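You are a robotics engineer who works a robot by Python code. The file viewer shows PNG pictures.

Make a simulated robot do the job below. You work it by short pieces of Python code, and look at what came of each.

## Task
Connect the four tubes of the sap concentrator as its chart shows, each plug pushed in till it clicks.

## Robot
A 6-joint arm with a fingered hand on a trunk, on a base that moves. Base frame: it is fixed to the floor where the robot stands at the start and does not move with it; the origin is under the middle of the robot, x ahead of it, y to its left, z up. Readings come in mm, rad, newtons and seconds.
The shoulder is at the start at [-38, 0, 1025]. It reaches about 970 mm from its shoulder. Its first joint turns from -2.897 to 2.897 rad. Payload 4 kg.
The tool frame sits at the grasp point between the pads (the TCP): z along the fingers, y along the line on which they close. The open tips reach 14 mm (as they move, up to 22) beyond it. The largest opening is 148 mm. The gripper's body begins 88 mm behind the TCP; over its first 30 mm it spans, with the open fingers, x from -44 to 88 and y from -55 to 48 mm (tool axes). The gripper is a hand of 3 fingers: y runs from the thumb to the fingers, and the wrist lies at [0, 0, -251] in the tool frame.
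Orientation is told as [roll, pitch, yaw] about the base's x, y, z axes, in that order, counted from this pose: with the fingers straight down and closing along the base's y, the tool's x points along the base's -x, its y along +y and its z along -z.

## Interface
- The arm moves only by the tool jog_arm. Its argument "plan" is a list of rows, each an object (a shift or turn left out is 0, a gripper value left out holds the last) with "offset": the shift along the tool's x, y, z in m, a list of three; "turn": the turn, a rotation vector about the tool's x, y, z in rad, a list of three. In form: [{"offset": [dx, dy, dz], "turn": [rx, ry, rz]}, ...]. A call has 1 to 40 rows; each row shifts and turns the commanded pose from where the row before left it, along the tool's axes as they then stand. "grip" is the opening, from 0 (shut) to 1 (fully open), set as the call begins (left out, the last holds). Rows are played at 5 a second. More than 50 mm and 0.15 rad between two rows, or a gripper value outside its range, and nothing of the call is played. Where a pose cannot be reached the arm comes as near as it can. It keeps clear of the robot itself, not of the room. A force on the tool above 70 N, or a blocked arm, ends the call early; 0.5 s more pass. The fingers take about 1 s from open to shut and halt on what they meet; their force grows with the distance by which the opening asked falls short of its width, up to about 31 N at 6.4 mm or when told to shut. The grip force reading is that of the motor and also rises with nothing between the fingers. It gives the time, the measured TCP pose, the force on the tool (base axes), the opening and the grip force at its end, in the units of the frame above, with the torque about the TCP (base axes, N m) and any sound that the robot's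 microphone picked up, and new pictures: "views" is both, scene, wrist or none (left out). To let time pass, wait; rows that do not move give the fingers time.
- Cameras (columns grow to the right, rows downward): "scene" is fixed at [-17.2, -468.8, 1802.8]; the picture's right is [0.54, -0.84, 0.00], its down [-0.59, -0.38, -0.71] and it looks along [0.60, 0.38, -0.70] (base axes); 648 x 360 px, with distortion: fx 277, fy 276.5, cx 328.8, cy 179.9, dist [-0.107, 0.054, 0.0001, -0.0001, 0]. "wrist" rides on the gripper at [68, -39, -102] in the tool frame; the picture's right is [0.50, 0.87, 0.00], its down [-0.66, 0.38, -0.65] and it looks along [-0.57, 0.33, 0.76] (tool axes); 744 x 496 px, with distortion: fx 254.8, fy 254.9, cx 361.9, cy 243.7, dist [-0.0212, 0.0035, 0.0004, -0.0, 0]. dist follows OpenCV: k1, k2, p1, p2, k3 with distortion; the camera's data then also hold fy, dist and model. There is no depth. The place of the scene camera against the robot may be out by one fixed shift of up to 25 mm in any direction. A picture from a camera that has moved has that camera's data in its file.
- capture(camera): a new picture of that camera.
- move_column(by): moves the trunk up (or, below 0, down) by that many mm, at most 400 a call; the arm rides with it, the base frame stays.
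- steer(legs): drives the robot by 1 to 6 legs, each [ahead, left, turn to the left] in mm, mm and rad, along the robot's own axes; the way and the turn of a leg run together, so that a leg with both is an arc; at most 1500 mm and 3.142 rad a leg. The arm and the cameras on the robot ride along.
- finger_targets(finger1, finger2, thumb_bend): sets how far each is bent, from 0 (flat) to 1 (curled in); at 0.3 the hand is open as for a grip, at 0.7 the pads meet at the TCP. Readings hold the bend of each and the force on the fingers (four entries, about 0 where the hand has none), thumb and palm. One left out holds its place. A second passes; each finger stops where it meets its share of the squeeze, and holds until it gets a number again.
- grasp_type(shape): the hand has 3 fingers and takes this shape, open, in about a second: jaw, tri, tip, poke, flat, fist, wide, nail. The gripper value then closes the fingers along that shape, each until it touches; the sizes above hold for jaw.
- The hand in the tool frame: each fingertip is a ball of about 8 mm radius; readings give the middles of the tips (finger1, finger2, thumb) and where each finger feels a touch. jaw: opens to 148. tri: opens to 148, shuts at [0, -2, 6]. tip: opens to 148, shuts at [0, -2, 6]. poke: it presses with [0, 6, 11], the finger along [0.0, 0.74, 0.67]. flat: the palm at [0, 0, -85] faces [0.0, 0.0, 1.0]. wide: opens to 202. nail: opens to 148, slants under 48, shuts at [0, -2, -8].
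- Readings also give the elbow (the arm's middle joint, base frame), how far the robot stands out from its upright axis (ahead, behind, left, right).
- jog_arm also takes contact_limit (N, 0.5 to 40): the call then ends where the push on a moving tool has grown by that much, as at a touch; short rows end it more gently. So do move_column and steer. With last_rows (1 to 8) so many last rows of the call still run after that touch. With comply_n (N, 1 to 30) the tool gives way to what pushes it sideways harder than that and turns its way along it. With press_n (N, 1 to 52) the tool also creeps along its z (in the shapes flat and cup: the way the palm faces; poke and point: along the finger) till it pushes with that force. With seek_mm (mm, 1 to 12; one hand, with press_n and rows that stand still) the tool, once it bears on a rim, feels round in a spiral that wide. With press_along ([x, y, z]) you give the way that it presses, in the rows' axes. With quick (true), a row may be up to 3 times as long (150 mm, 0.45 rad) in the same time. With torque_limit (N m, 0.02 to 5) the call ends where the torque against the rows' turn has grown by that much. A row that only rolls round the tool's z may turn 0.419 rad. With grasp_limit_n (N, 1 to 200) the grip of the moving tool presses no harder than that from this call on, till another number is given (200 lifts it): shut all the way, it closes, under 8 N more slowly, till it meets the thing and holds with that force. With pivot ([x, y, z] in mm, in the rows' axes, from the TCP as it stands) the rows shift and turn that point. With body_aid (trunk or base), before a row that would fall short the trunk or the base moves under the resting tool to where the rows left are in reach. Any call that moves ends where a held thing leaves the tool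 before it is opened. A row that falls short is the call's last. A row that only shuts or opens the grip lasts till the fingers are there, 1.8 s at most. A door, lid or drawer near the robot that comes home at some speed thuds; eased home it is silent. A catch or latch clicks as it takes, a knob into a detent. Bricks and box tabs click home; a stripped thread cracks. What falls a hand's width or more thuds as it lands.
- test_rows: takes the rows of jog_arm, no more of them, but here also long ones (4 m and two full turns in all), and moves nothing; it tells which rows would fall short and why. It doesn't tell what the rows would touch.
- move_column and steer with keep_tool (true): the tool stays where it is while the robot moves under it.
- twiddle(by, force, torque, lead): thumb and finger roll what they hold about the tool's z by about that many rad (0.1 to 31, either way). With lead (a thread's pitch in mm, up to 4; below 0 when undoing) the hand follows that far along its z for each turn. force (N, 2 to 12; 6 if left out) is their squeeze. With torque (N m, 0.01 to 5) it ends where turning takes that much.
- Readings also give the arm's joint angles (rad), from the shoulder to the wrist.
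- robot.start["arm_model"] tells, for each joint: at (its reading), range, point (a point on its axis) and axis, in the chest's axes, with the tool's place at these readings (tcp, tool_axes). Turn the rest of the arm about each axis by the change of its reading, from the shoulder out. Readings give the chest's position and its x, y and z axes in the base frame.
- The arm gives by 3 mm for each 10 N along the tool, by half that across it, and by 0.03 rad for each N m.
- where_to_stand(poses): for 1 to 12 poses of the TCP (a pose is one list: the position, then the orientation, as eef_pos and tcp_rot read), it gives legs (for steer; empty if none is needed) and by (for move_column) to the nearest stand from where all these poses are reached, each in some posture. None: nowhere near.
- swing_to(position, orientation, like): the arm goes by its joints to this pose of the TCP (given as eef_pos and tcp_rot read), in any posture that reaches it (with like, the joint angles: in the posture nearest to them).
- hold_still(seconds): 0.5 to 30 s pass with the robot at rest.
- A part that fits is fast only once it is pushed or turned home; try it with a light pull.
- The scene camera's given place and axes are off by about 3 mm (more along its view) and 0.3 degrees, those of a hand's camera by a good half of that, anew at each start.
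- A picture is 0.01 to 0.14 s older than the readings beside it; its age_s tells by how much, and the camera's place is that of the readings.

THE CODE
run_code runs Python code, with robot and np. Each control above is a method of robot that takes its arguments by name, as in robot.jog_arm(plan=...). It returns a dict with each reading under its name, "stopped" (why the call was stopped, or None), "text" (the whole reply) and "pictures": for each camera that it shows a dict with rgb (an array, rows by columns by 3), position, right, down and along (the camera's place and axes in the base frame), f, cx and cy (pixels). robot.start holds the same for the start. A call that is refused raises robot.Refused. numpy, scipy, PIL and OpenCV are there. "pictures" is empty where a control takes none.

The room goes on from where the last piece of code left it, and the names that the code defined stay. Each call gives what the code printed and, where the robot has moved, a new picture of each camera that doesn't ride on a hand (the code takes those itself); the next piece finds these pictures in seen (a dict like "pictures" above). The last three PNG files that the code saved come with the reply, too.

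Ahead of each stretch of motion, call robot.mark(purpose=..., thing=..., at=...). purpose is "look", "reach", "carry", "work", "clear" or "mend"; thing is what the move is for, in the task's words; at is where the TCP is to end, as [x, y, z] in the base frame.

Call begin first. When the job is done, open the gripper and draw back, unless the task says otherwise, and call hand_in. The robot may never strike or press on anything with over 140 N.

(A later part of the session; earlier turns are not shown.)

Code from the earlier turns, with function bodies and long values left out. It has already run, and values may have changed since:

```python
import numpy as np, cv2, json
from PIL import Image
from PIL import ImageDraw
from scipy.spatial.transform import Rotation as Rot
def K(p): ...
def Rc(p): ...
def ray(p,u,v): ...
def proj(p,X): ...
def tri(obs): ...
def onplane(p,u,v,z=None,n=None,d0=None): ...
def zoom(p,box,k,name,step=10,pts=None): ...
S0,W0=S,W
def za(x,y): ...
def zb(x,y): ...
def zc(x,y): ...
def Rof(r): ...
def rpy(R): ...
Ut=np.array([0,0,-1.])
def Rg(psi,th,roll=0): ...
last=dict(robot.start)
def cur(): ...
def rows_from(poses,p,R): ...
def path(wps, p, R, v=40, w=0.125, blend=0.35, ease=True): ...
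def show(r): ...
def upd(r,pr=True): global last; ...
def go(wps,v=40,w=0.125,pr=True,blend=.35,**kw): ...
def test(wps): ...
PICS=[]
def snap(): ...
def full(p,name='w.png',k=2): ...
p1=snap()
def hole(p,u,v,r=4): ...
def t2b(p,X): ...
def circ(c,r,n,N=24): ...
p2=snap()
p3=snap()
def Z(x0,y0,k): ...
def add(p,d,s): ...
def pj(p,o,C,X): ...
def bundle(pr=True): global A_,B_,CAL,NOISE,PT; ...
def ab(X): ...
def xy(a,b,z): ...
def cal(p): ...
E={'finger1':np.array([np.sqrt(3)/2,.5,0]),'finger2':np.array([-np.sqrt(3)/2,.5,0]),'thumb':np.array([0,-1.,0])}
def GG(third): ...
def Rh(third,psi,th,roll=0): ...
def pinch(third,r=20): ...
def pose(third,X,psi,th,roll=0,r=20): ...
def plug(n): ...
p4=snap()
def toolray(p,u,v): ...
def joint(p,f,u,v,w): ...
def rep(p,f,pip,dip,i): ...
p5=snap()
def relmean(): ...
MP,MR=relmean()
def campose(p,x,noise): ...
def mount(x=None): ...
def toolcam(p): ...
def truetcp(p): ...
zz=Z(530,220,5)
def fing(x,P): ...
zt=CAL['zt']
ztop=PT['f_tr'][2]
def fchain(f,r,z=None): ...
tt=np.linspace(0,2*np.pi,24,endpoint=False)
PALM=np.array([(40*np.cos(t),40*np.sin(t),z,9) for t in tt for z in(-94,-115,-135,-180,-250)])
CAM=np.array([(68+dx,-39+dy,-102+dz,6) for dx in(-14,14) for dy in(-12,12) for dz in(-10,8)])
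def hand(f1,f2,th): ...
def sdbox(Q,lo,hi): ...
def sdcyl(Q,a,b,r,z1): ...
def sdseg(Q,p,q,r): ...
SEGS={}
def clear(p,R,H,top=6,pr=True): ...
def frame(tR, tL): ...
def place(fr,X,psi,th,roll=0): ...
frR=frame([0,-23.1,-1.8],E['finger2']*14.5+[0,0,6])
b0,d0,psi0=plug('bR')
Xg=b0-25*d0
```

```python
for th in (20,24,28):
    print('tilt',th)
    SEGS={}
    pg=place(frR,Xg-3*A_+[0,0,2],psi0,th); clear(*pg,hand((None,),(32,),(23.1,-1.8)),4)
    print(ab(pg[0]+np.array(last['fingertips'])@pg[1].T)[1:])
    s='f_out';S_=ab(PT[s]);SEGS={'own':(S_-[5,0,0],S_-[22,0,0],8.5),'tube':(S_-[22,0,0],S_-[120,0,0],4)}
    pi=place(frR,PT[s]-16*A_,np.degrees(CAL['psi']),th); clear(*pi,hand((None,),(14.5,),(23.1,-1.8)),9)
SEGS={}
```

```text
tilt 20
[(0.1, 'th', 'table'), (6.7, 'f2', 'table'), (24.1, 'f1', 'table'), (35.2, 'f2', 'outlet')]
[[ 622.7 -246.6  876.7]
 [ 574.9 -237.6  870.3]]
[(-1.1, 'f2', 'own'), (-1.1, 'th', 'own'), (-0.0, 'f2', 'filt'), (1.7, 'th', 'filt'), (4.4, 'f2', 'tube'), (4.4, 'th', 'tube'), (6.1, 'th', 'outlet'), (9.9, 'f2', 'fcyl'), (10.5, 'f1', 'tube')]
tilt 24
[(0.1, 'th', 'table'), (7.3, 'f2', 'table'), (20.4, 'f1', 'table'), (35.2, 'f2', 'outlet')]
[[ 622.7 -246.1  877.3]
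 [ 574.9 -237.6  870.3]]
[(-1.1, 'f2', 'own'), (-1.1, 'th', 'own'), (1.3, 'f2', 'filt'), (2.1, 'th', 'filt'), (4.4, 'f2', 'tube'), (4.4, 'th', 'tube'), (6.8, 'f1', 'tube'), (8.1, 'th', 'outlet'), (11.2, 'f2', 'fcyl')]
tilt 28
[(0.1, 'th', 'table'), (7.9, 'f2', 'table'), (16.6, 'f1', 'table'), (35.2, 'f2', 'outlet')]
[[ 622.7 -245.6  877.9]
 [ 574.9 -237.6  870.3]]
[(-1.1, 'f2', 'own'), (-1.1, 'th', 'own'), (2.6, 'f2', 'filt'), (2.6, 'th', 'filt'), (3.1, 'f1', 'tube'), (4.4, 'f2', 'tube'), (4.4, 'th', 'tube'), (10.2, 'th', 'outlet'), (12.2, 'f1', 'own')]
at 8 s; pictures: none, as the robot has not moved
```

```python
TH=25
Xg=b0-27*d0
pg=place(frR,Xg-3*A_,psi0,TH)
go([(pg[0]+[0,0,9],pg[1])],v=20,w=.09)
print(ab(t2b(dict(tcp=cur()[0],R=cur()[1]),last['fingertips'])))
p6=snap()
zoom(p6,(250,130,460,330),6,'a.png',pts=proj(cal(p6),[PT[k] for k in('bR_ball','bR_col','rR_ball','rR_col','o_wat')]))
print(pg[0]+[0,0,9],truetcp(p6)[0])
```

```text
clock: 9.4
eef_pos: [550.3, -318.9, 876.7]
tcp_rot: [0.034, -0.49, -1.31]
wrist_force: [-0.2, 1.0, 0.5]
moment: [-0.01, 0.01, 0.0]
finger_gap: 34.8
grip_force: 0.1
shape: fingers
bend: [1.0, 0.57, 0.58]
finger forces: [0.1, 0.1, 0.1, 0.0, 0.1, 0.0]
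fingertips: [[-18.3, -10.5, -45.8], [-27.6, 16.6, 6.2], [0.0, -23.1, -1.8]]
joint angles: [0.375, 0.585, 0.0, 1.438, -0.494, 0.679, -0.283]
elbow: [234.9, -85.9, 1268.9]
joints allow a turn about the tool's z of: [3.316, -2.618]
trunk travel left (down, up): [-175.0, 142.0]
robot x, y, heading: [1.3, 0.8, -0.0]
stands out: [599.0, 313.0, 361.0, 358.0]
chest position: [-68.4, -1.5, 1031.4]
chest axes: [[0.9823, 0.0, -0.1874], [0.0, 1.0, 0.0001], [0.1874, 0.0, 0.9823]]
[[ 581.6 -225.6  925.4]
 [ 621.2 -243.1  884.7]
 [ 573.4 -234.5  877.6]]
[ 551.6 -320.1  876.4] [ 550.3 -318.5  875.9]
at 9 s; pictures: scene, a.png
```

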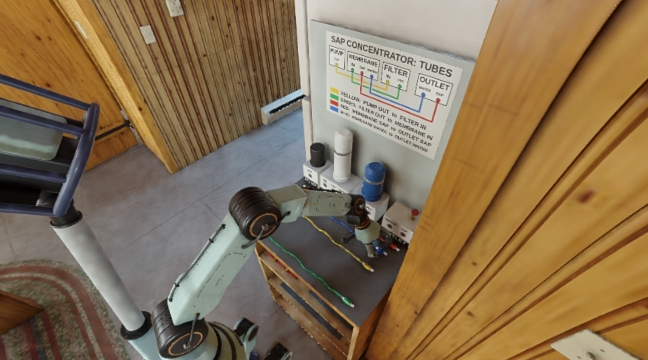

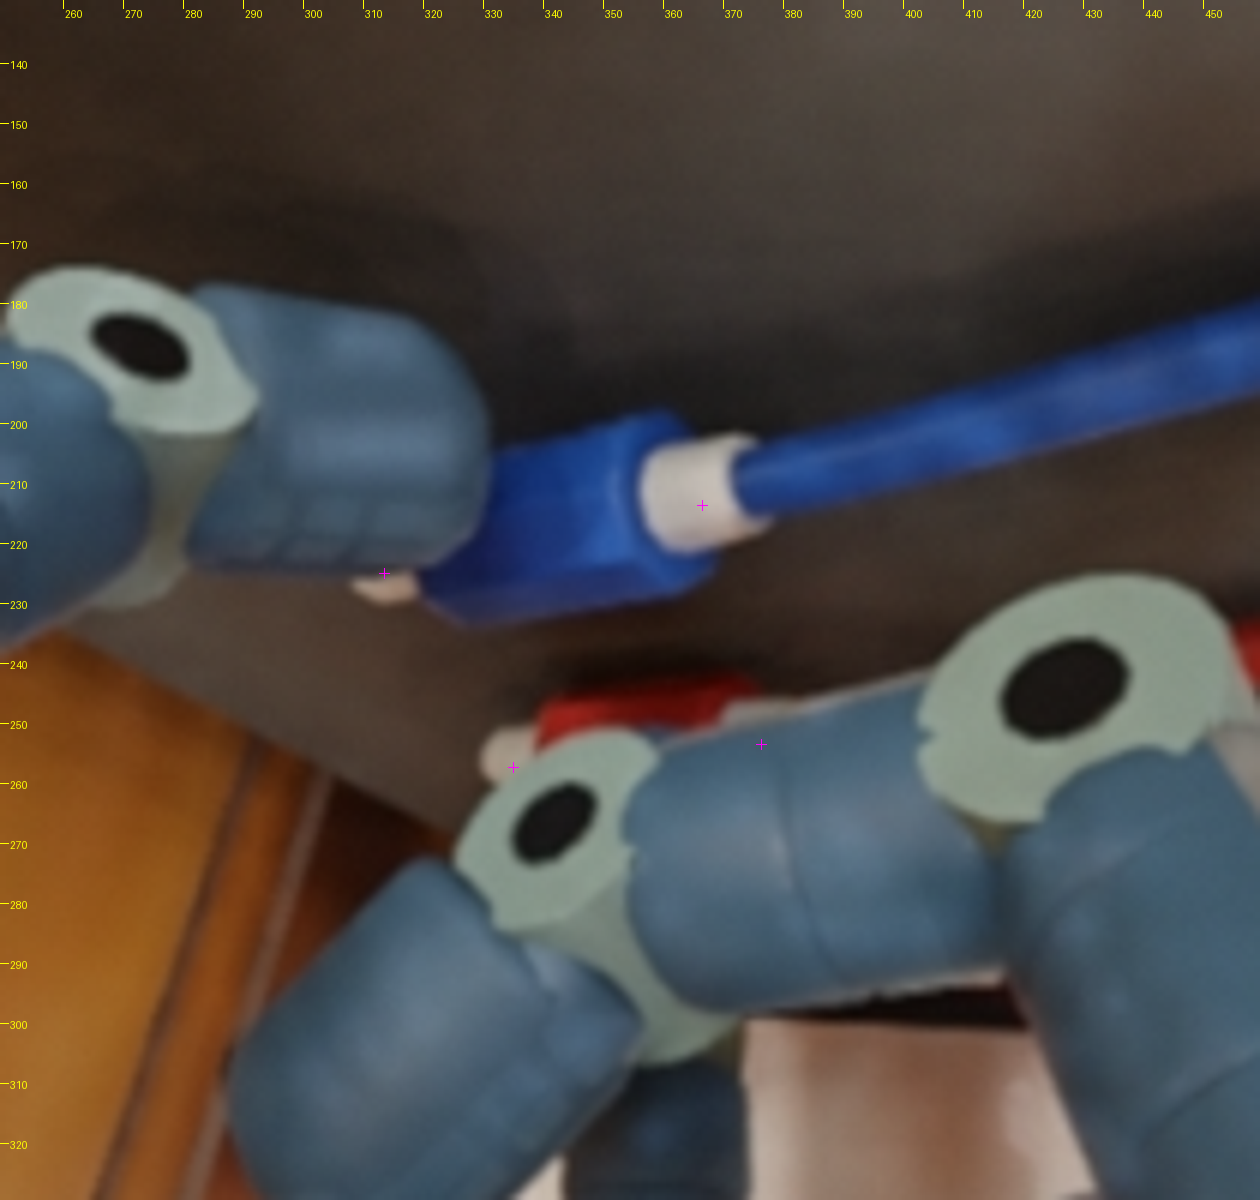

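```python
def tipsw(): p,R=cur(); return ab(p+np.array(last['fingertips'])@R.T)
p,R=cur()
tgt=pg[0]+[0,0,-4]
go([(tgt,R)],v=2.5,contact_limit=2.5)
print(tipsw())
```

```text
clock: 11.1
eef_pos: [550.9, -320.3, 868.1]
tcp_rot: [0.034, -0.488, -1.308]
wrist_force: [-0.6, -0.5, 0.1]
moment: [-0.02, -0.01, 0.02]
finger_gap: 31.3
grip_force: 0.1
shape: fingers
bend: [1.0, 0.57, 0.57]
finger forces: [0.0, 0.0, 0.0, 0.1, 0.1, 0.1]
fingertips: [[-18.3, -10.5, -45.8], [-27.6, 16.6, 6.2], [0.0, -22.4, -5.1]]
joint angles: [0.377, 0.6, 0.0, 1.433, -0.499, 0.67, -0.276]
elbow: [236.5, -88.8, 1265.4]
joints allow a turn about the tool's z of: [3.142, -2.618]
trunk travel left (down, up): [-175.0, 142.0]
robot x, y, heading: [1.3, 0.8, -0.0]
stands out: [600.0, 313.0, 362.0, 360.0]
chest position: [-68.4, -1.4, 1031.4]
chest axes: [[0.9823, 0.0, -0.1874], [0.0, 1.0, 0.0], [0.1874, 0.0, 0.9823]]
stopped in row 6: the force on the tool changed by as much as was asked; the commanded pose now lies on the row's line, as far along as the tool got
[[ 582.5 -227.   916.8]
 [ 622.  -244.4  876.1]
 [ 574.2 -234.2  871.9]]
at 11 s; pictures: scene
```

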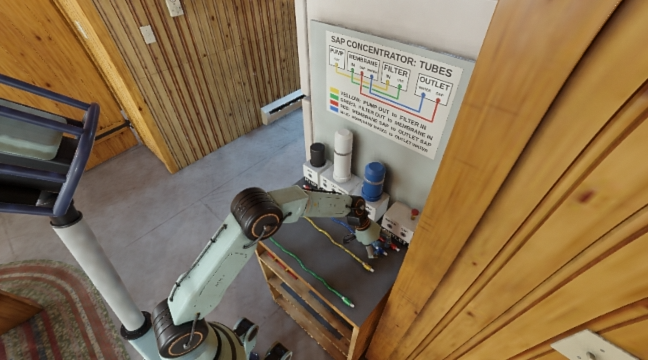

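```python
p7=snap()
tc=toolcam(p7);pts=[]
for t in np.array(last['fingertips']): pts+=list(proj(tc,circ(t,8,t-tc['position'],16)))
zoom(p7,(130,130,460,400),4,'a.png',step=20,pts=pts+list(proj(cal(p7),[PT[k] for k in('bR_ball','bR_col','rR_ball')])))
zoom(p6,(130,130,460,400),4,'b.png',step=20)
```

```text
at 11 s; pictures: a.png, b.png
```

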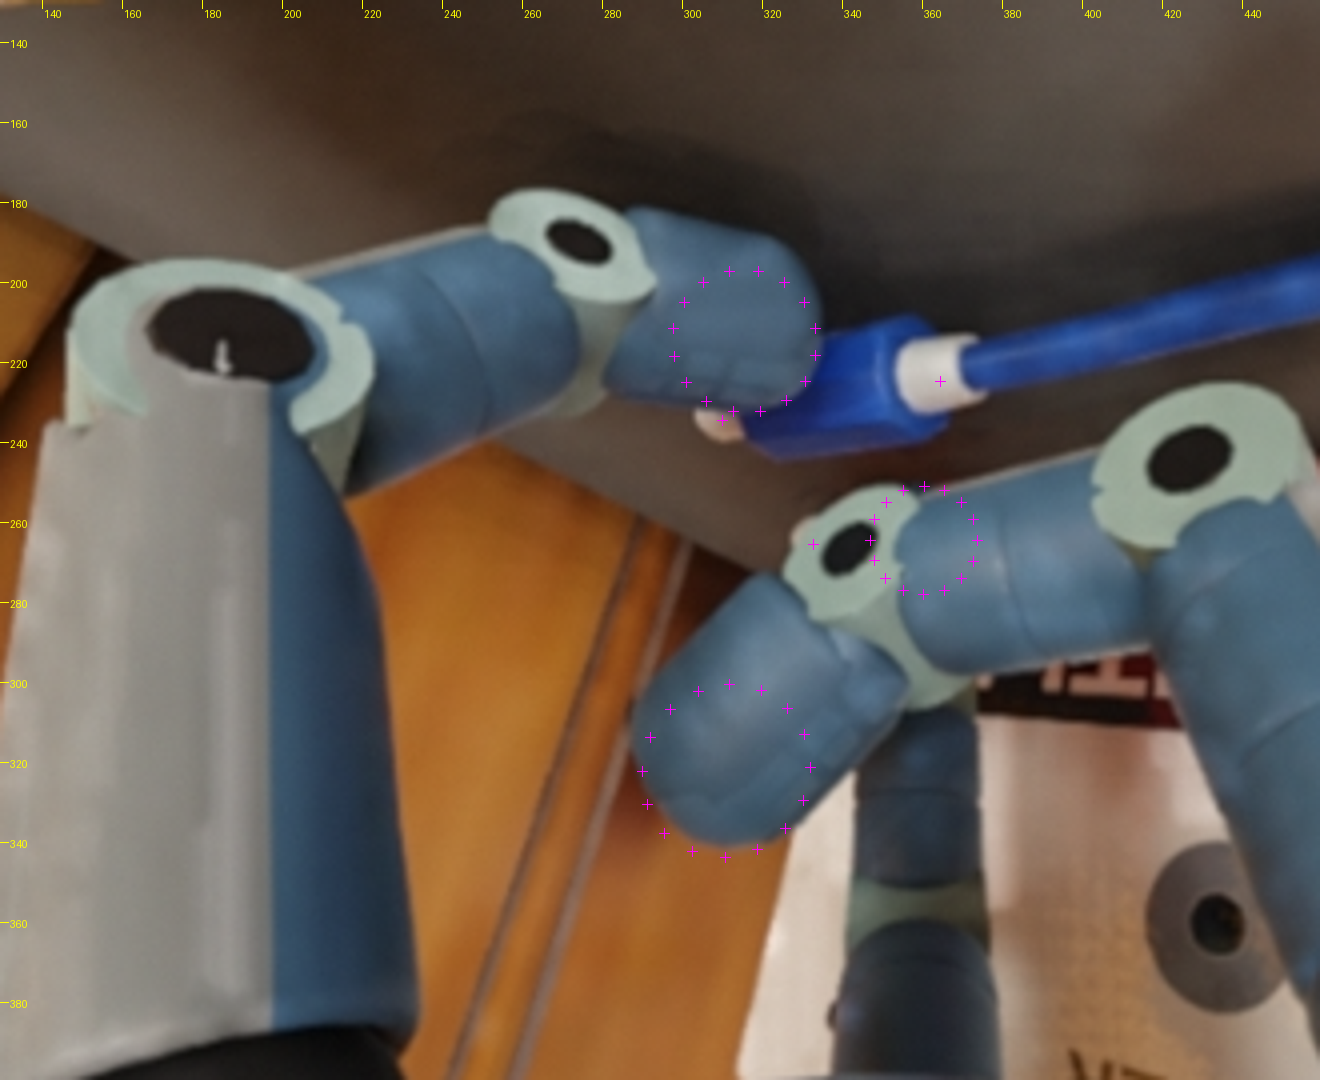

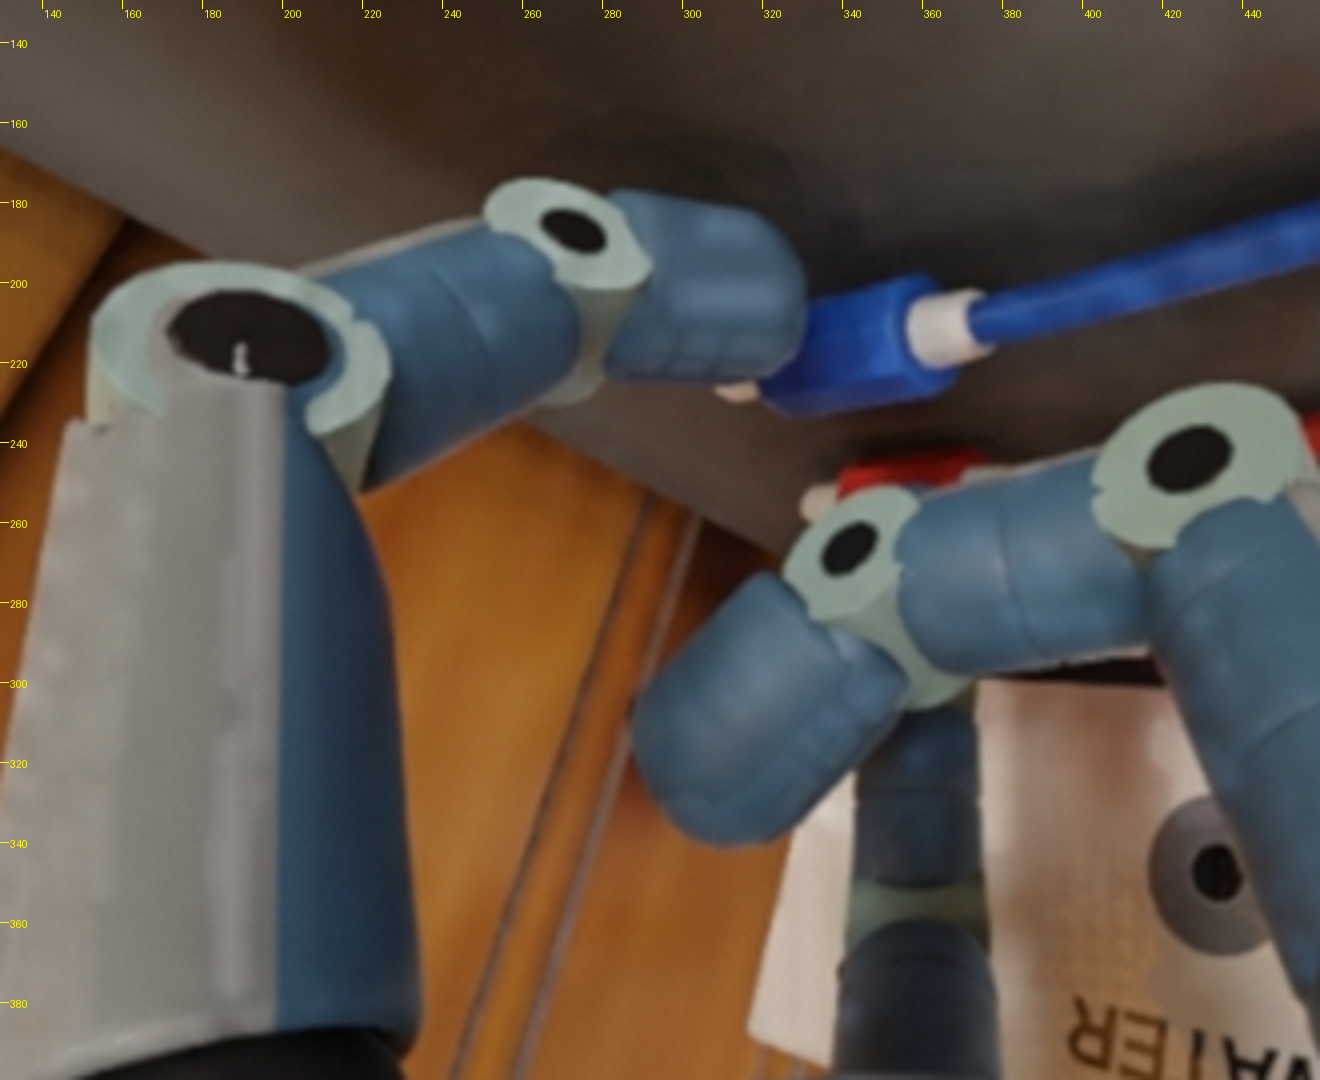

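```python
p,R=cur()
go([(p+[0,0,3]+2.5*A_,R)],pr=False)
r=upd(robot.finger_targets(finger2=0.72,thumb_bend=0.58))
print(tipsw())
def look(box=(200,130,480,350),k=5,name='a.png',extra=[]):
    p=snap();tc=toolcam(p);pts=[]
    for t in np.array(last['fingertips']): pts+=list(proj(tc,circ(t,8,t-tc['position'],12)))
    if len(extra): pts+=list(proj(cal(p),extra))
    zoom(p,box,k,name,step=20,pts=pts); return p
p8=look()
```

```text
clock: 13.0
eef_pos: [555.2, -319.8, 873.4]
tcp_rot: [0.034, -0.488, -1.311]
wrist_force: [-0.6, -0.1, -1.1]
mean force: [0.11, -0.06, 0.16]
moment: [0.02, 0.0, 0.0]
finger_gap: 33.6
grip_force: 2.2
shape: fingers
bend: [1.0, 0.72, 0.57]
finger forces: [0.0, 2.1, 0.0, 0.0, 1.9, 0.0]
fingertips: [[-18.3, -10.5, -45.8], [-2.7, 3.1, 2.5], [0.7, -24.2, -3.0]]
touch: [-, [-0.6, -3.1, 4.1], [-2.1, -18.5, 2.1]]
joint angles: [0.375, 0.602, 0.0, 1.417, -0.492, 0.682, -0.284]
elbow: [239.8, -88.6, 1265.8]
trunk travel left (down, up): [-175.0, 142.0]
robot x, y, heading: [1.3, 0.8, -0.0]
stands out: [591.0, 313.0, 362.0, 343.0]
chest position: [-68.3, -1.4, 1031.4]
chest axes: [[0.9823, 0.0, -0.1875], [0.0, 1.0, 0.0], [0.1875, 0.0, 0.9823]]
[[ 586.6 -225.8  922.1]
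 [ 604.1 -227.4  872.6]
 [ 576.9 -234.   875. ]]
at 13 s; pictures: scene, a.png
```

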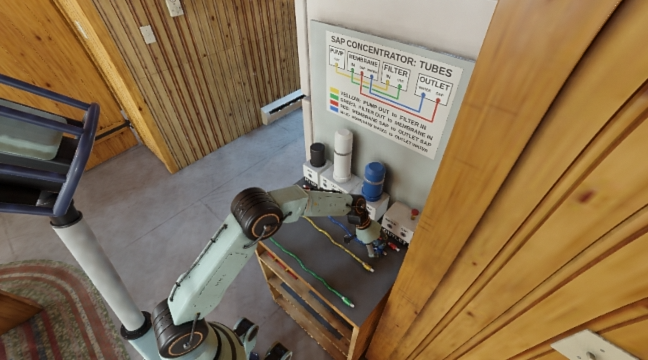

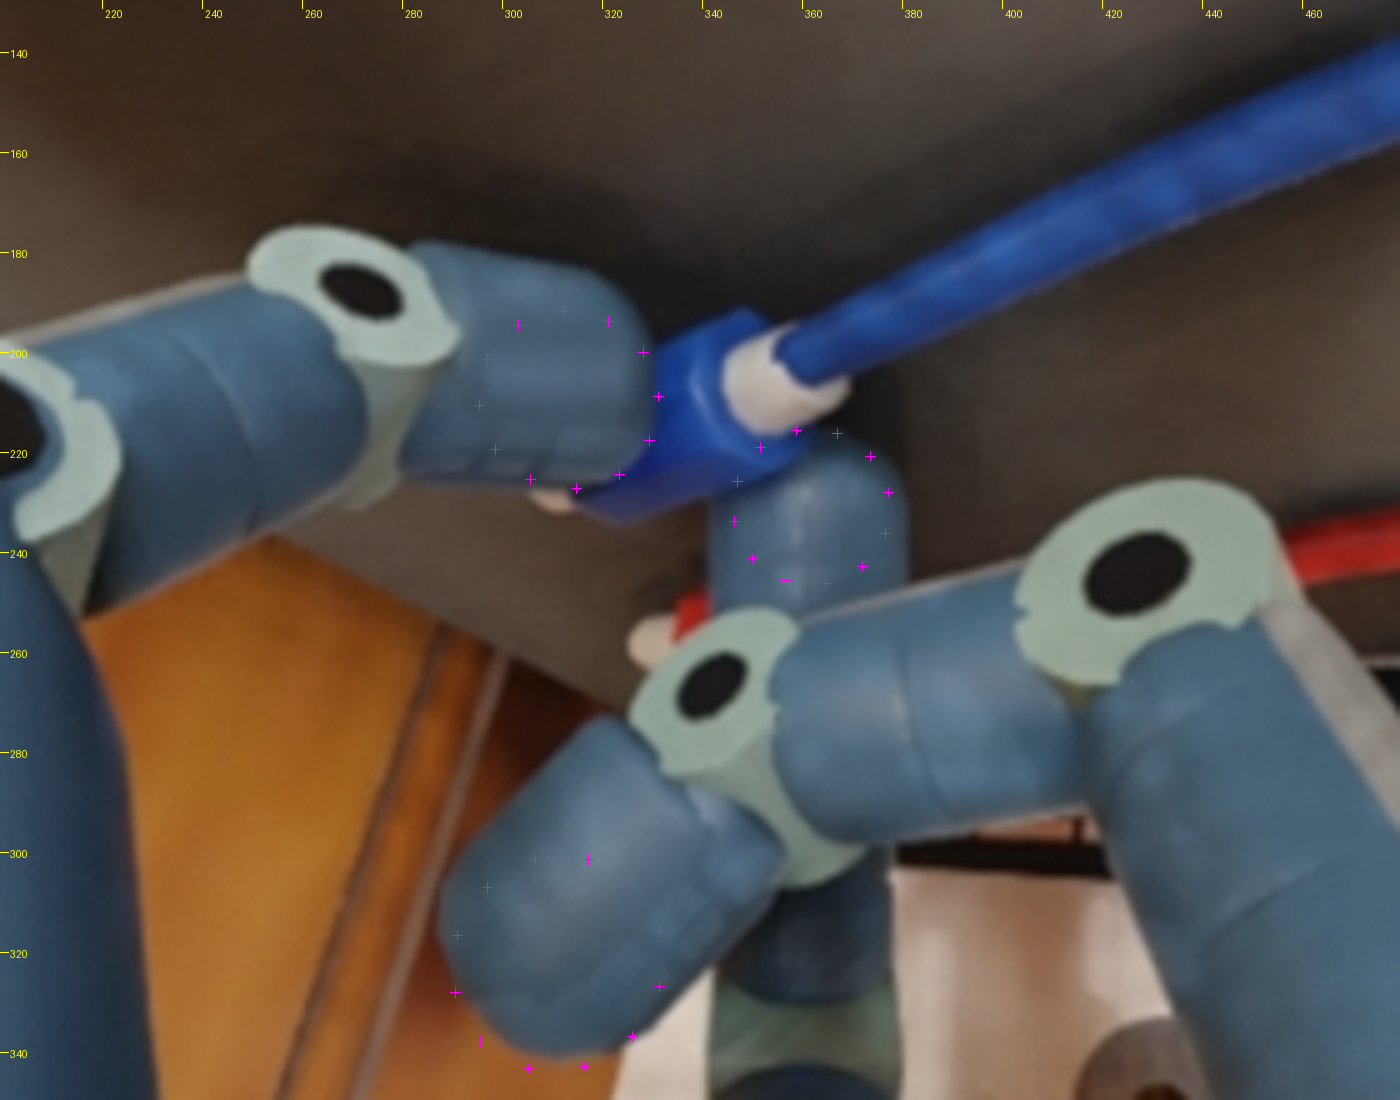

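```python
zz=Z(200,130,5)
for nm,uv in dict(col=zz(782,380),ball=zz(557,484)).items(): print(nm,ab(onplane(cal(p8),*uv,z=868.3)))
print('red ball',ab(onplane(cal(p8),*zz(655,643),z=868.3)),ab(PT['rR_ball']))
print(truetcp(p8)[0],cur()[0])
p,R=cur()
print([ab(p+R@np.array(t)) for t in last['touch'] if not isinstance(t,str) and t is not None and len(t)==3] if 'touch' in last else last.keys())
full(p8)
```

```text
col [ 588.8 -221.3  868.3]
ball [ 596.9 -262.5  868.3]
red ball [ 640.1 -288.5  868.3] [ 640.2 -288.1  868.1]
[ 555.2 -321.2  873.1] [ 555.2 -319.8  873.4]
[array([ 598.1, -229. ,  870. ]), array([ 584.2, -235.9,  872. ])]
at 13 s; pictures: w.png
```

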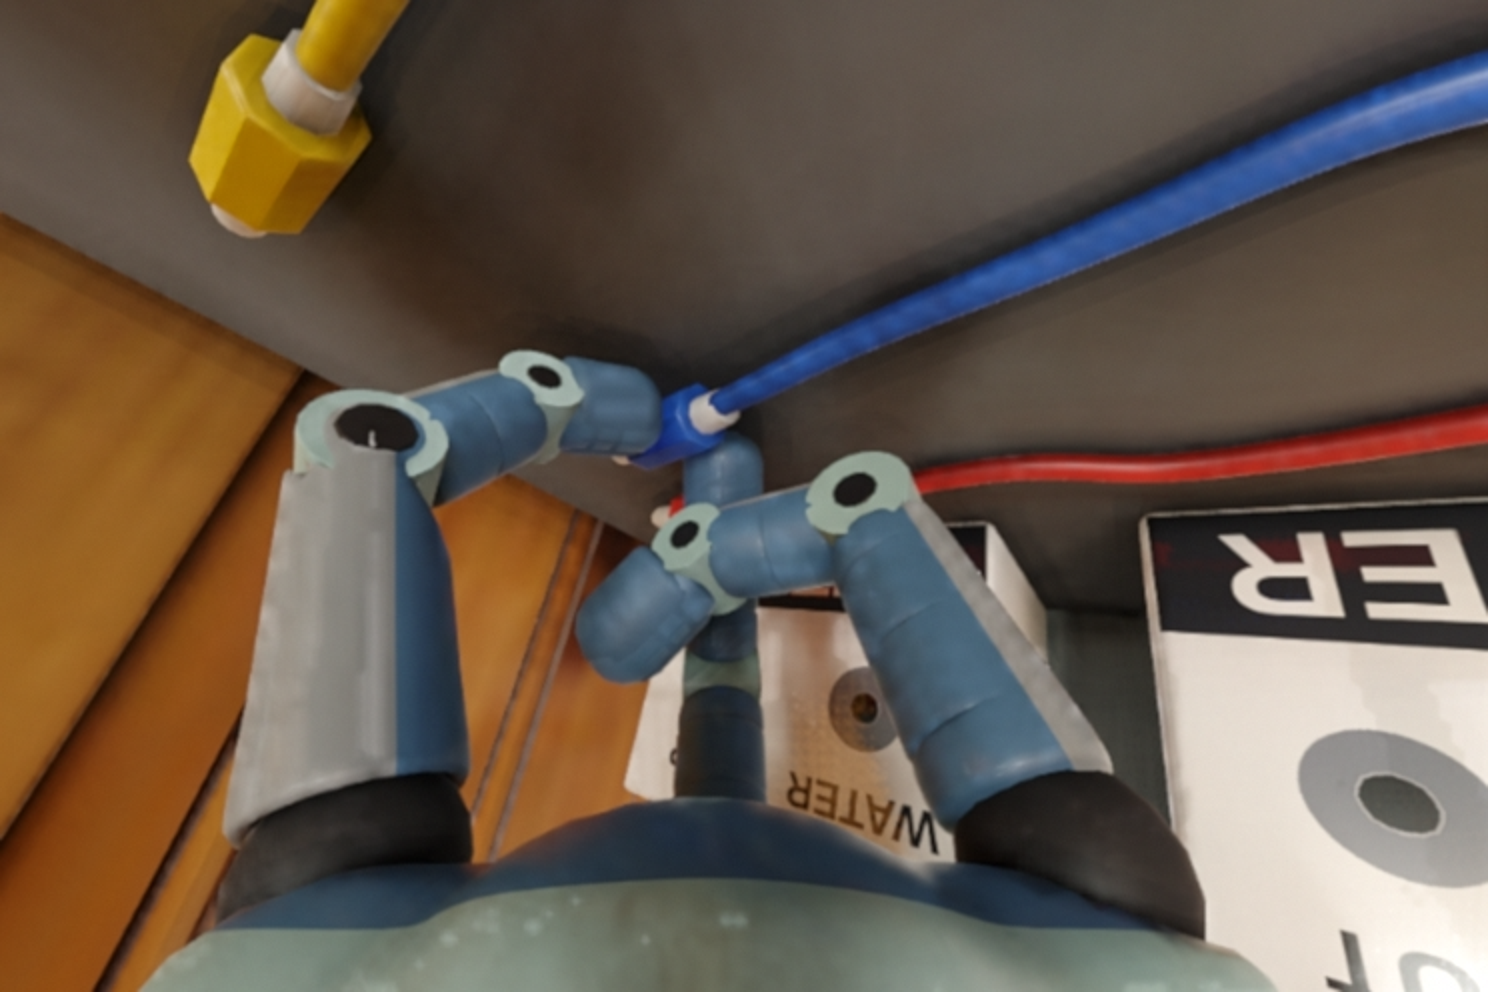

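```python
r=upd(robot.finger_targets(thumb_bend=0.70))
print(tipsw())
p9=look()
```

```text
clock: 14.4
eef_pos: [555.0, -319.6, 874.2]
tcp_rot: [0.035, -0.491, -1.31]
wrist_force: [-0.1, 1.3, 4.9]
mean force: [-0.33, 0.42, 1.86]
moment: [-0.02, 0.04, -0.02]
finger_gap: 38.0
grip_force: 8.7
shape: fingers
bend: [1.0, 0.67, 0.65]
finger forces: [0.0, 8.4, 0.1, 0.0, 8.4, 0.1]
fingertips: [[-18.3, -10.5, -45.8], [-11.9, 5.7, 7.3], [-0.3, -17.1, 3.7]]
touch: [-, [-8.8, 0.8, 8.5], [-2.9, -12.4, 8.7]]
joint angles: [0.374, 0.599, 0.0, 1.419, -0.492, 0.684, -0.283]
elbow: [236.5, -87.1, 1265.3]
trunk travel left (down, up): [-175.0, 142.0]
robot x, y, heading: [1.3, 0.8, -0.0]
stands out: [593.0, 313.0, 362.0, 349.0]
chest position: [-68.7, -1.1, 1031.4]
chest axes: [[0.9823, 0.0, -0.1871], [-0.0001, 1.0, -0.0003], [0.1871, 0.0003, 0.9823]]
[[ 586.3 -225.5  922.9]
 [ 610.6 -235.5  873.6]
 [ 585.  -234.4  870.6]]
at 14 s; pictures: scene, a.png
```

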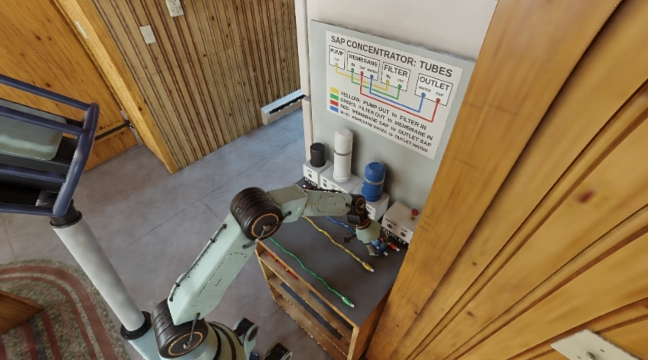

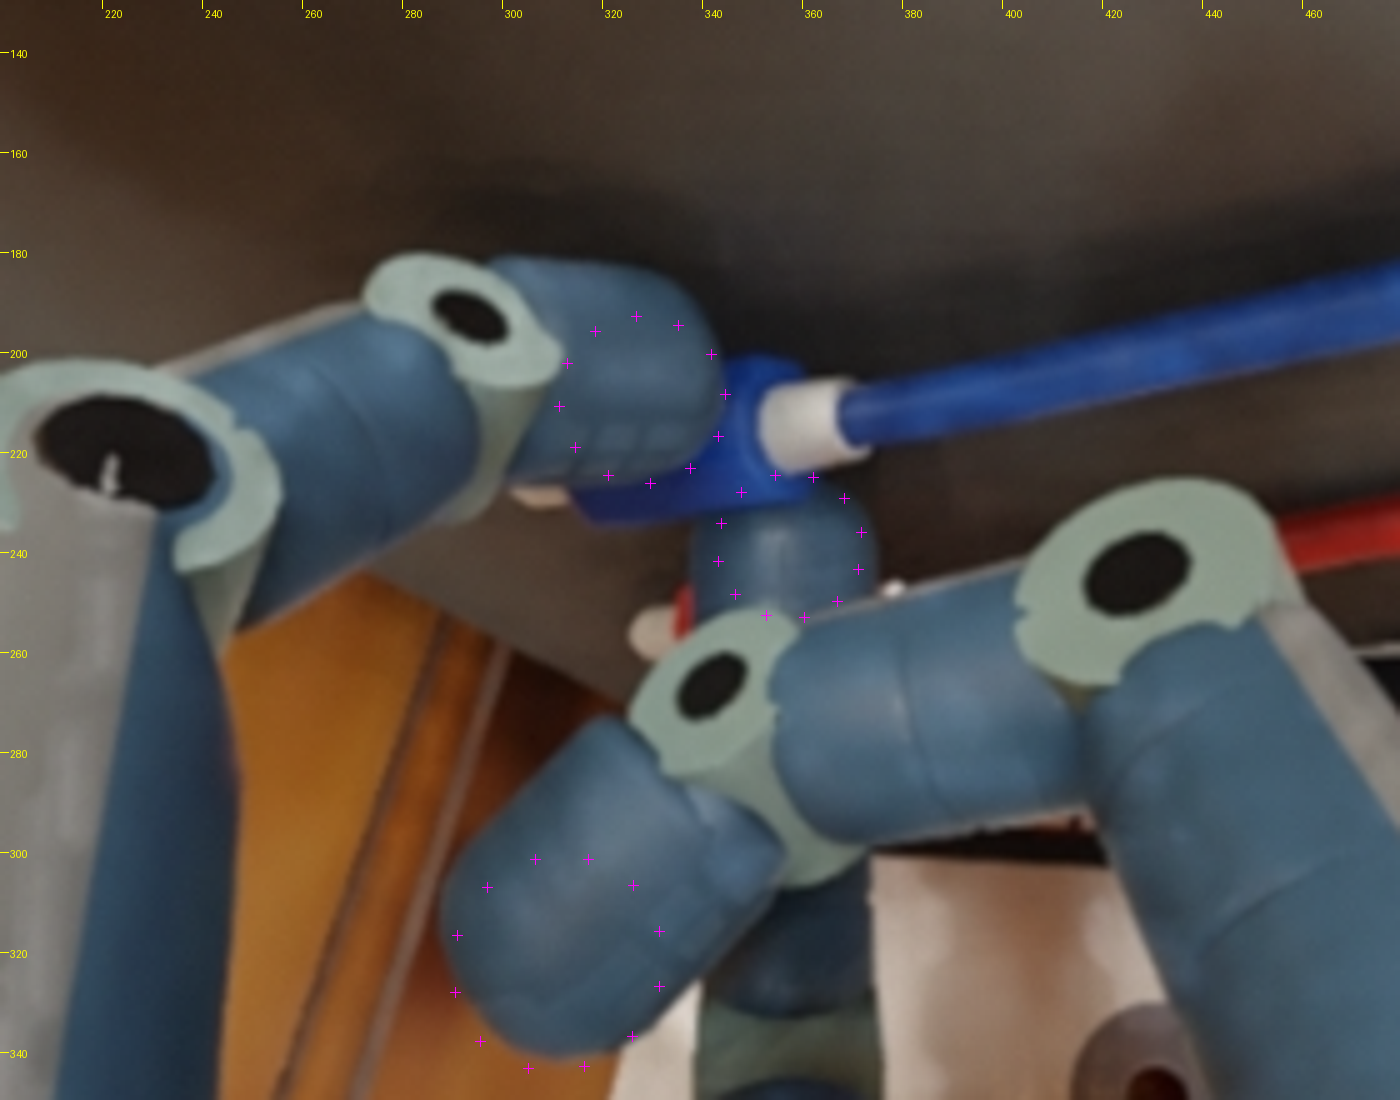

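```python
robot.mark(purpose='carry',thing='blue tube, right plug to OUTLET WATER',at=(PT['o_wat']-25*A_).tolist())
p,R=cur()
go([(p+[0,0,22],R)],v=12)
print(tipsw())
p10=look()
```

```text
clock: 15.4
eef_pos: [553.3, -320.2, 896.2]
tcp_rot: [0.034, -0.489, -1.309]
wrist_force: [-0.6, -0.3, -0.1]
moment: [0.0, -0.03, 0.01]
finger_gap: 38.6
grip_force: 6.1
shape: fingers
bend: [1.0, 0.67, 0.65]
finger forces: [0.0, 6.4, 0.0, 0.1, 6.6, 0.0]
fingertips: [[-18.3, -10.5, -45.8], [-11.1, 4.5, 6.9], [0.3, -18.5, 3.8]]
touch: [-, [-8.2, -0.2, 7.8], [-2.2, -13.1, 6.3]]
joint angles: [0.379, 0.567, 0.0, 1.41, -0.466, 0.717, -0.319]
elbow: [230.4, -87.7, 1274.6]
joints allow a turn about the tool's z of: [3.316, -2.618]
trunk travel left (down, up): [-175.0, 142.0]
robot x, y, heading: [1.3, 0.8, -0.0]
stands out: [591.0, 313.0, 362.0, 349.0]
chest position: [-68.4, -1.4, 1031.4]
chest axes: [[0.9823, 0.0, -0.1875], [0.0, 1.0, 0.0], [0.1875, 0.0, 0.9823]]
[[ 584.8 -226.5  944.9]
 [ 607.6 -236.1  895.5]
 [ 581.9 -235.4  892.2]]
at 15 s; pictures: scene, a.png
```

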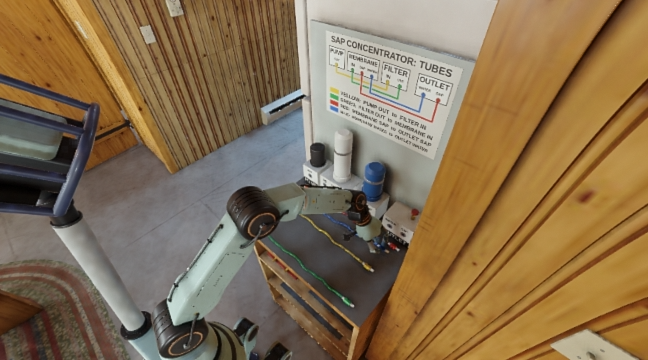

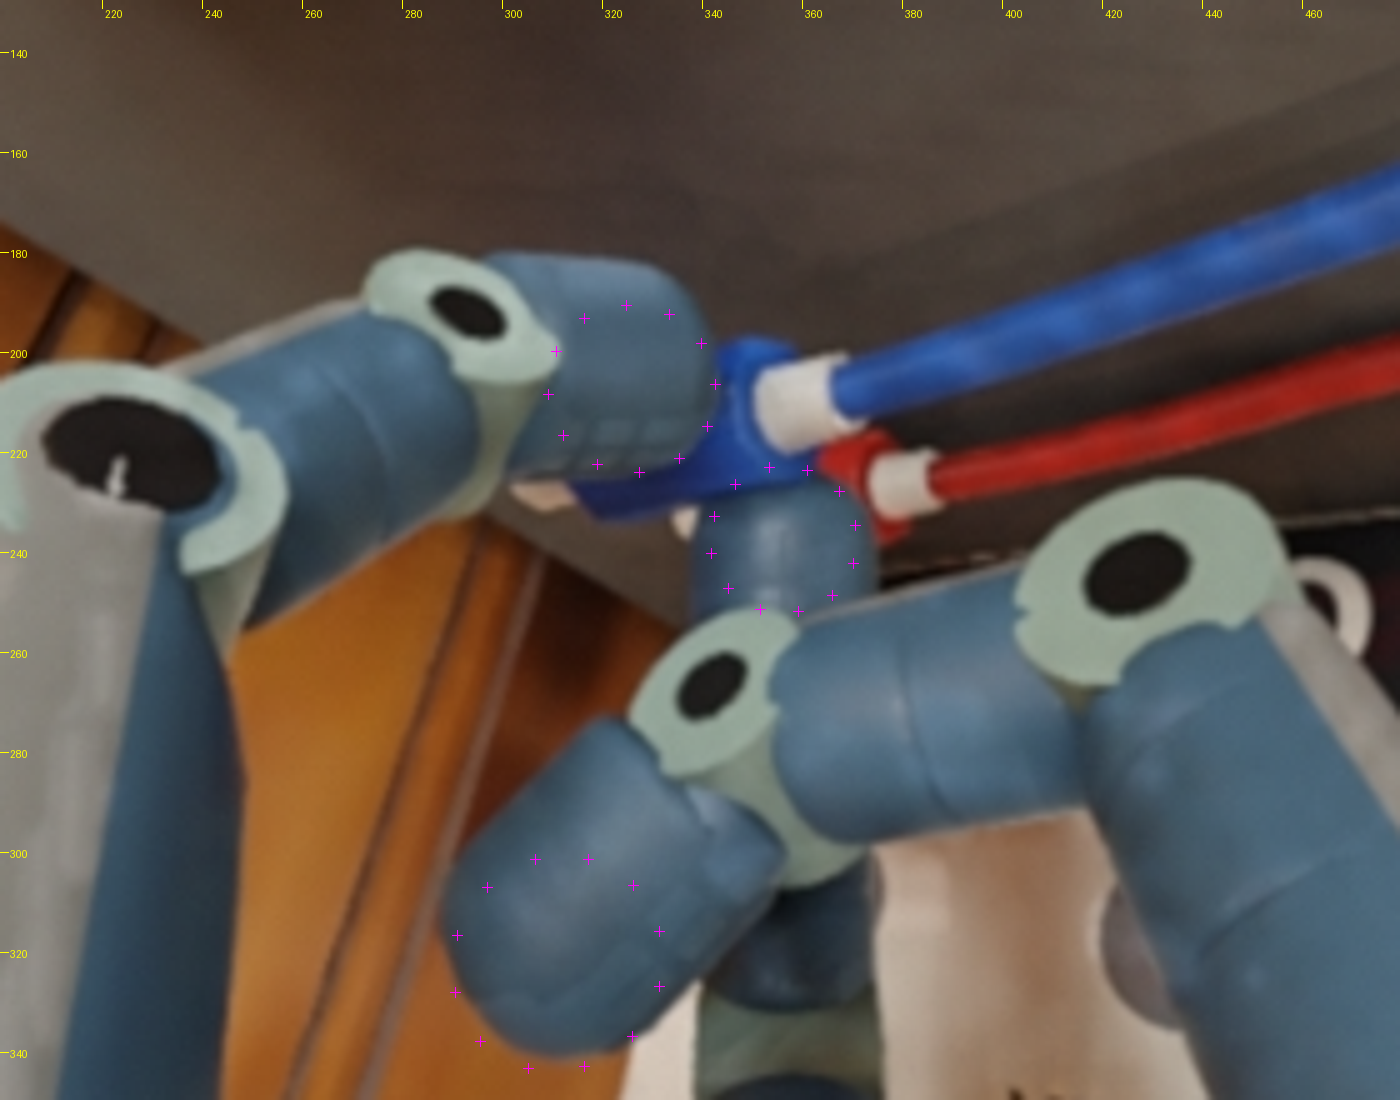

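```python
DIM=dict(rs=4.4,sf=-10.,sr=-37.,sc=-45.,rh=8.8,rc=5.)
def plugaxes(yaw,pitch,roll): return Rot.from_euler('ZYX',[yaw,-pitch,roll],degrees=True).as_matrix()
def plugwire(b,Q,D=None):
    D=D or DIM;Ls=[]
    h=lambda s,r,n,ph=0:np.array([[s,r*np.cos(t+ph),r*np.sin(t+ph)] for t in np.linspace(0,2*np.pi,n+1)])
    f,r_=h(D['sf'],D['rh'],6),h(D['sr'],D['rh'],6);Ls+=[f,r_]+[np.array([f[i],r_[i]]) for i in range(6)]
    Ls+=[h(D['sr'],D['rc'],24),h(D['sc'],D['rc'],24)]
    return [b+l@Q.T for l in Ls]
def overlay(p,cam,items,box,k,name,pts=None):
    zoom(p,box,k,name,step=10,pts=pts); im=Image.open(name);d=ImageDraw.Draw(im)
    for b,Q in items:
        Ls=plugwire(b,Q); c=circ(b,DIM['rs'],b-cam['position']); Ls.append(np.vstack([c,c[:1]]))
        n=np.cross(Q[:,0],b-cam['position']);n/=np.linalg.norm(n)
        for sg in(-1,1): Ls.append(np.array([b+sg*n*DIM['rs'],b+sg*n*DIM['rs']+Q[:,0]*DIM['sf']]))
        for l in Ls:
            uv=proj(cam,l); d.line([((u-box[0]+.5)*k,(v-box[1]+.5)*k) for u,v in uv],fill=(0,255,255),width=1)
    im.save(name)
b,d,ps=plug('yR')
overlay(p8,cal(p8),[(b,plugaxes(ps,0,0))],(80,0,210,130),9,'a.png')
overlay(p5,cal(p5),[(b,plugaxes(ps,0,0))],(200,0,330,100),9,'b.png')
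overlay(p2,cal(p2),[(b,plugaxes(ps,0,0))],(230,40,310,110),13,'c.png')
```

```text
at 15 s; pictures: a.png, b.png, c.png
```

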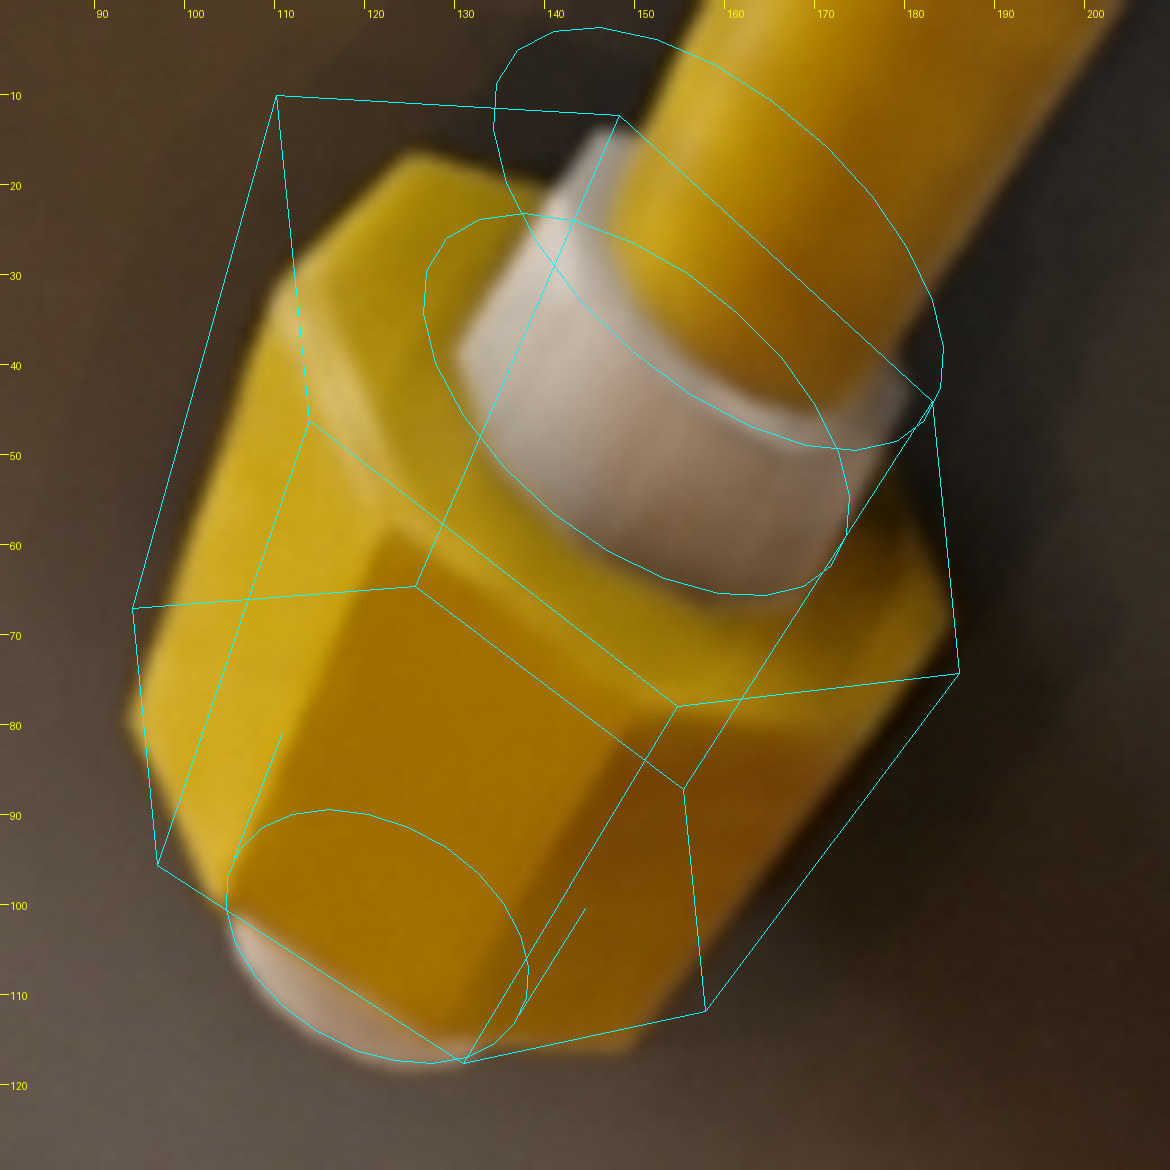

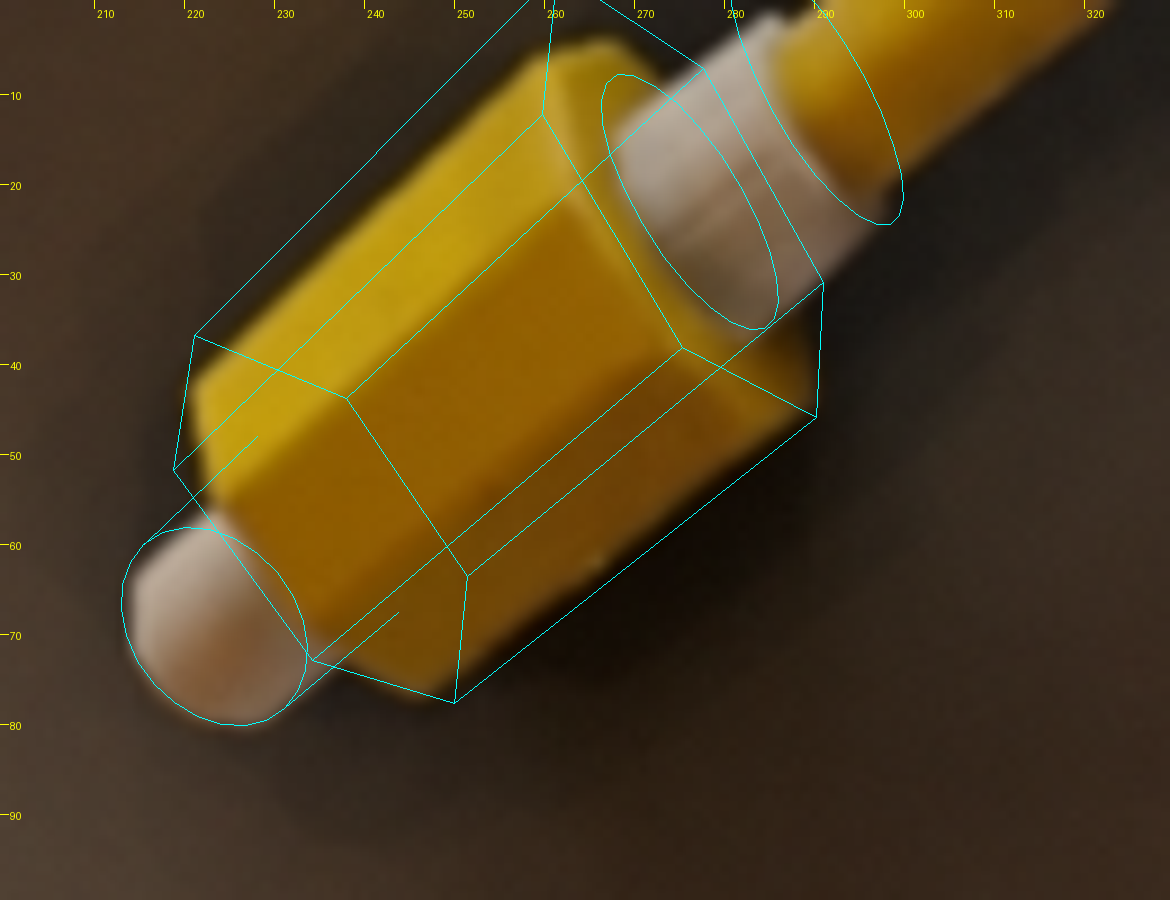

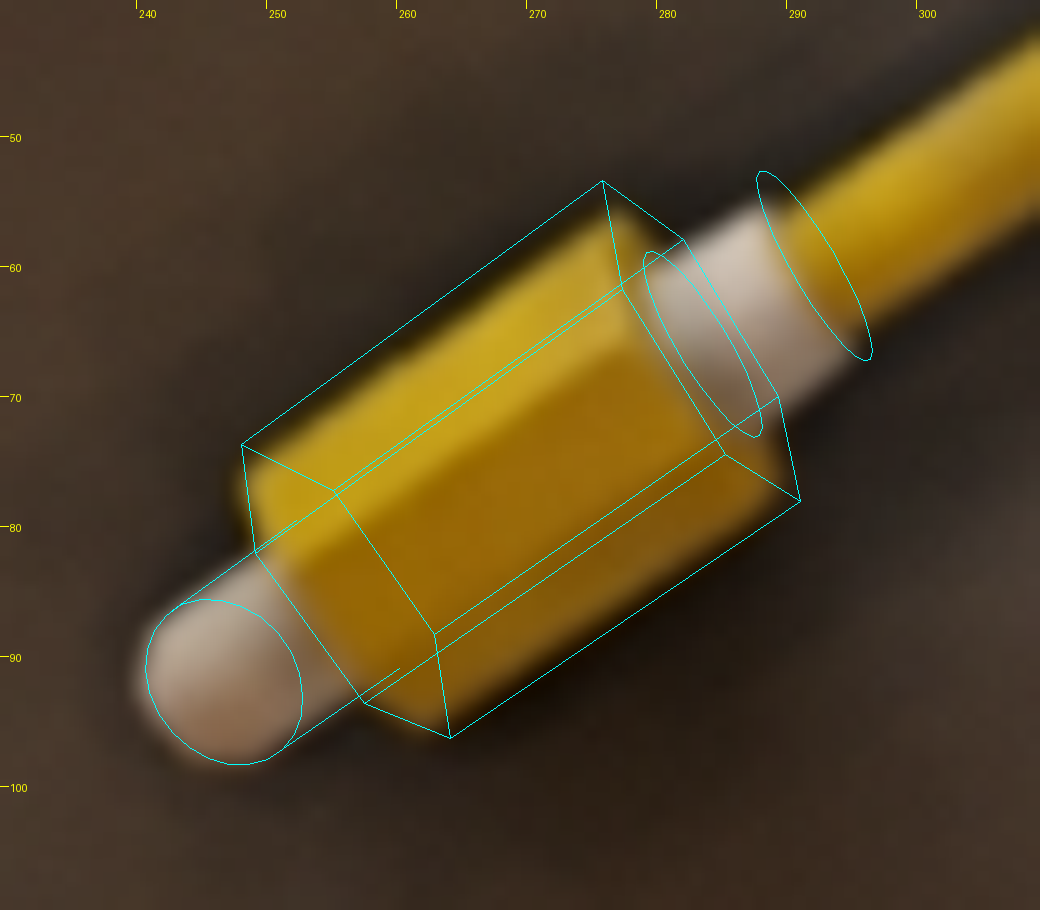

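```python
DIM.update(rh=7.8,rc=4.5)
def plugwire(b,Q,D=None):
    D=D or DIM;Ls=[]
    h=lambda s,r,n,ph=0:np.array([[s,r*np.cos(t+ph),r*np.sin(t+ph)] for t in np.linspace(0,2*np.pi,n+1)])
    f,r_=h(D['sf'],D['rh'],8,np.pi/8),h(D['sr'],D['rh'],8,np.pi/8);Ls+=[f,r_]+[np.array([f[i],r_[i]]) for i in range(8)]
    Ls+=[h(D['sr'],D['rc'],24),h(D['sc'],D['rc'],24)]
    return [b+l@Q.T for l in Ls]
r=upd(robot.finger_targets(finger2=0.75,thumb_bend=0.735))
p11=snap()
zoom(p11,(285,170,395,260),12,'a.png')
```

```text
clock: 16.3
eef_pos: [553.3, -320.2, 896.1]
tcp_rot: [0.031, -0.487, -1.31]
wrist_force: [-0.4, 0.3, 0.6]
mean force: [0.1, 0.09, 0.17]
moment: [-0.02, 0.01, -0.01]
finger_gap: 34.0
grip_force: 0.0
shape: fingers
bend: [1.0, 0.71, 0.72]
finger forces: [0.0, 0.0, 0.0, 0.0, 0.0, 0.0]
fingertips: [[-18.3, -10.5, -45.8], [-3.3, 9.7, 3.8], [-0.2, -1.6, -0.8]]
joint angles: [0.379, 0.567, 0.0, 1.41, -0.468, 0.717, -0.319]
elbow: [230.4, -87.7, 1274.6]
trunk travel left (down, up): [-175.0, 142.0]
robot x, y, heading: [1.3, 0.8, -0.0]
stands out: [593.0, 313.0, 362.0, 343.0]
chest position: [-68.4, -1.4, 1031.4]
chest axes: [[0.9823, 0.0, -0.1875], [0.0, 1.0, 0.0], [0.1875, 0.0, 0.9823]]
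at 16 s; pictures: scene, a.png
```

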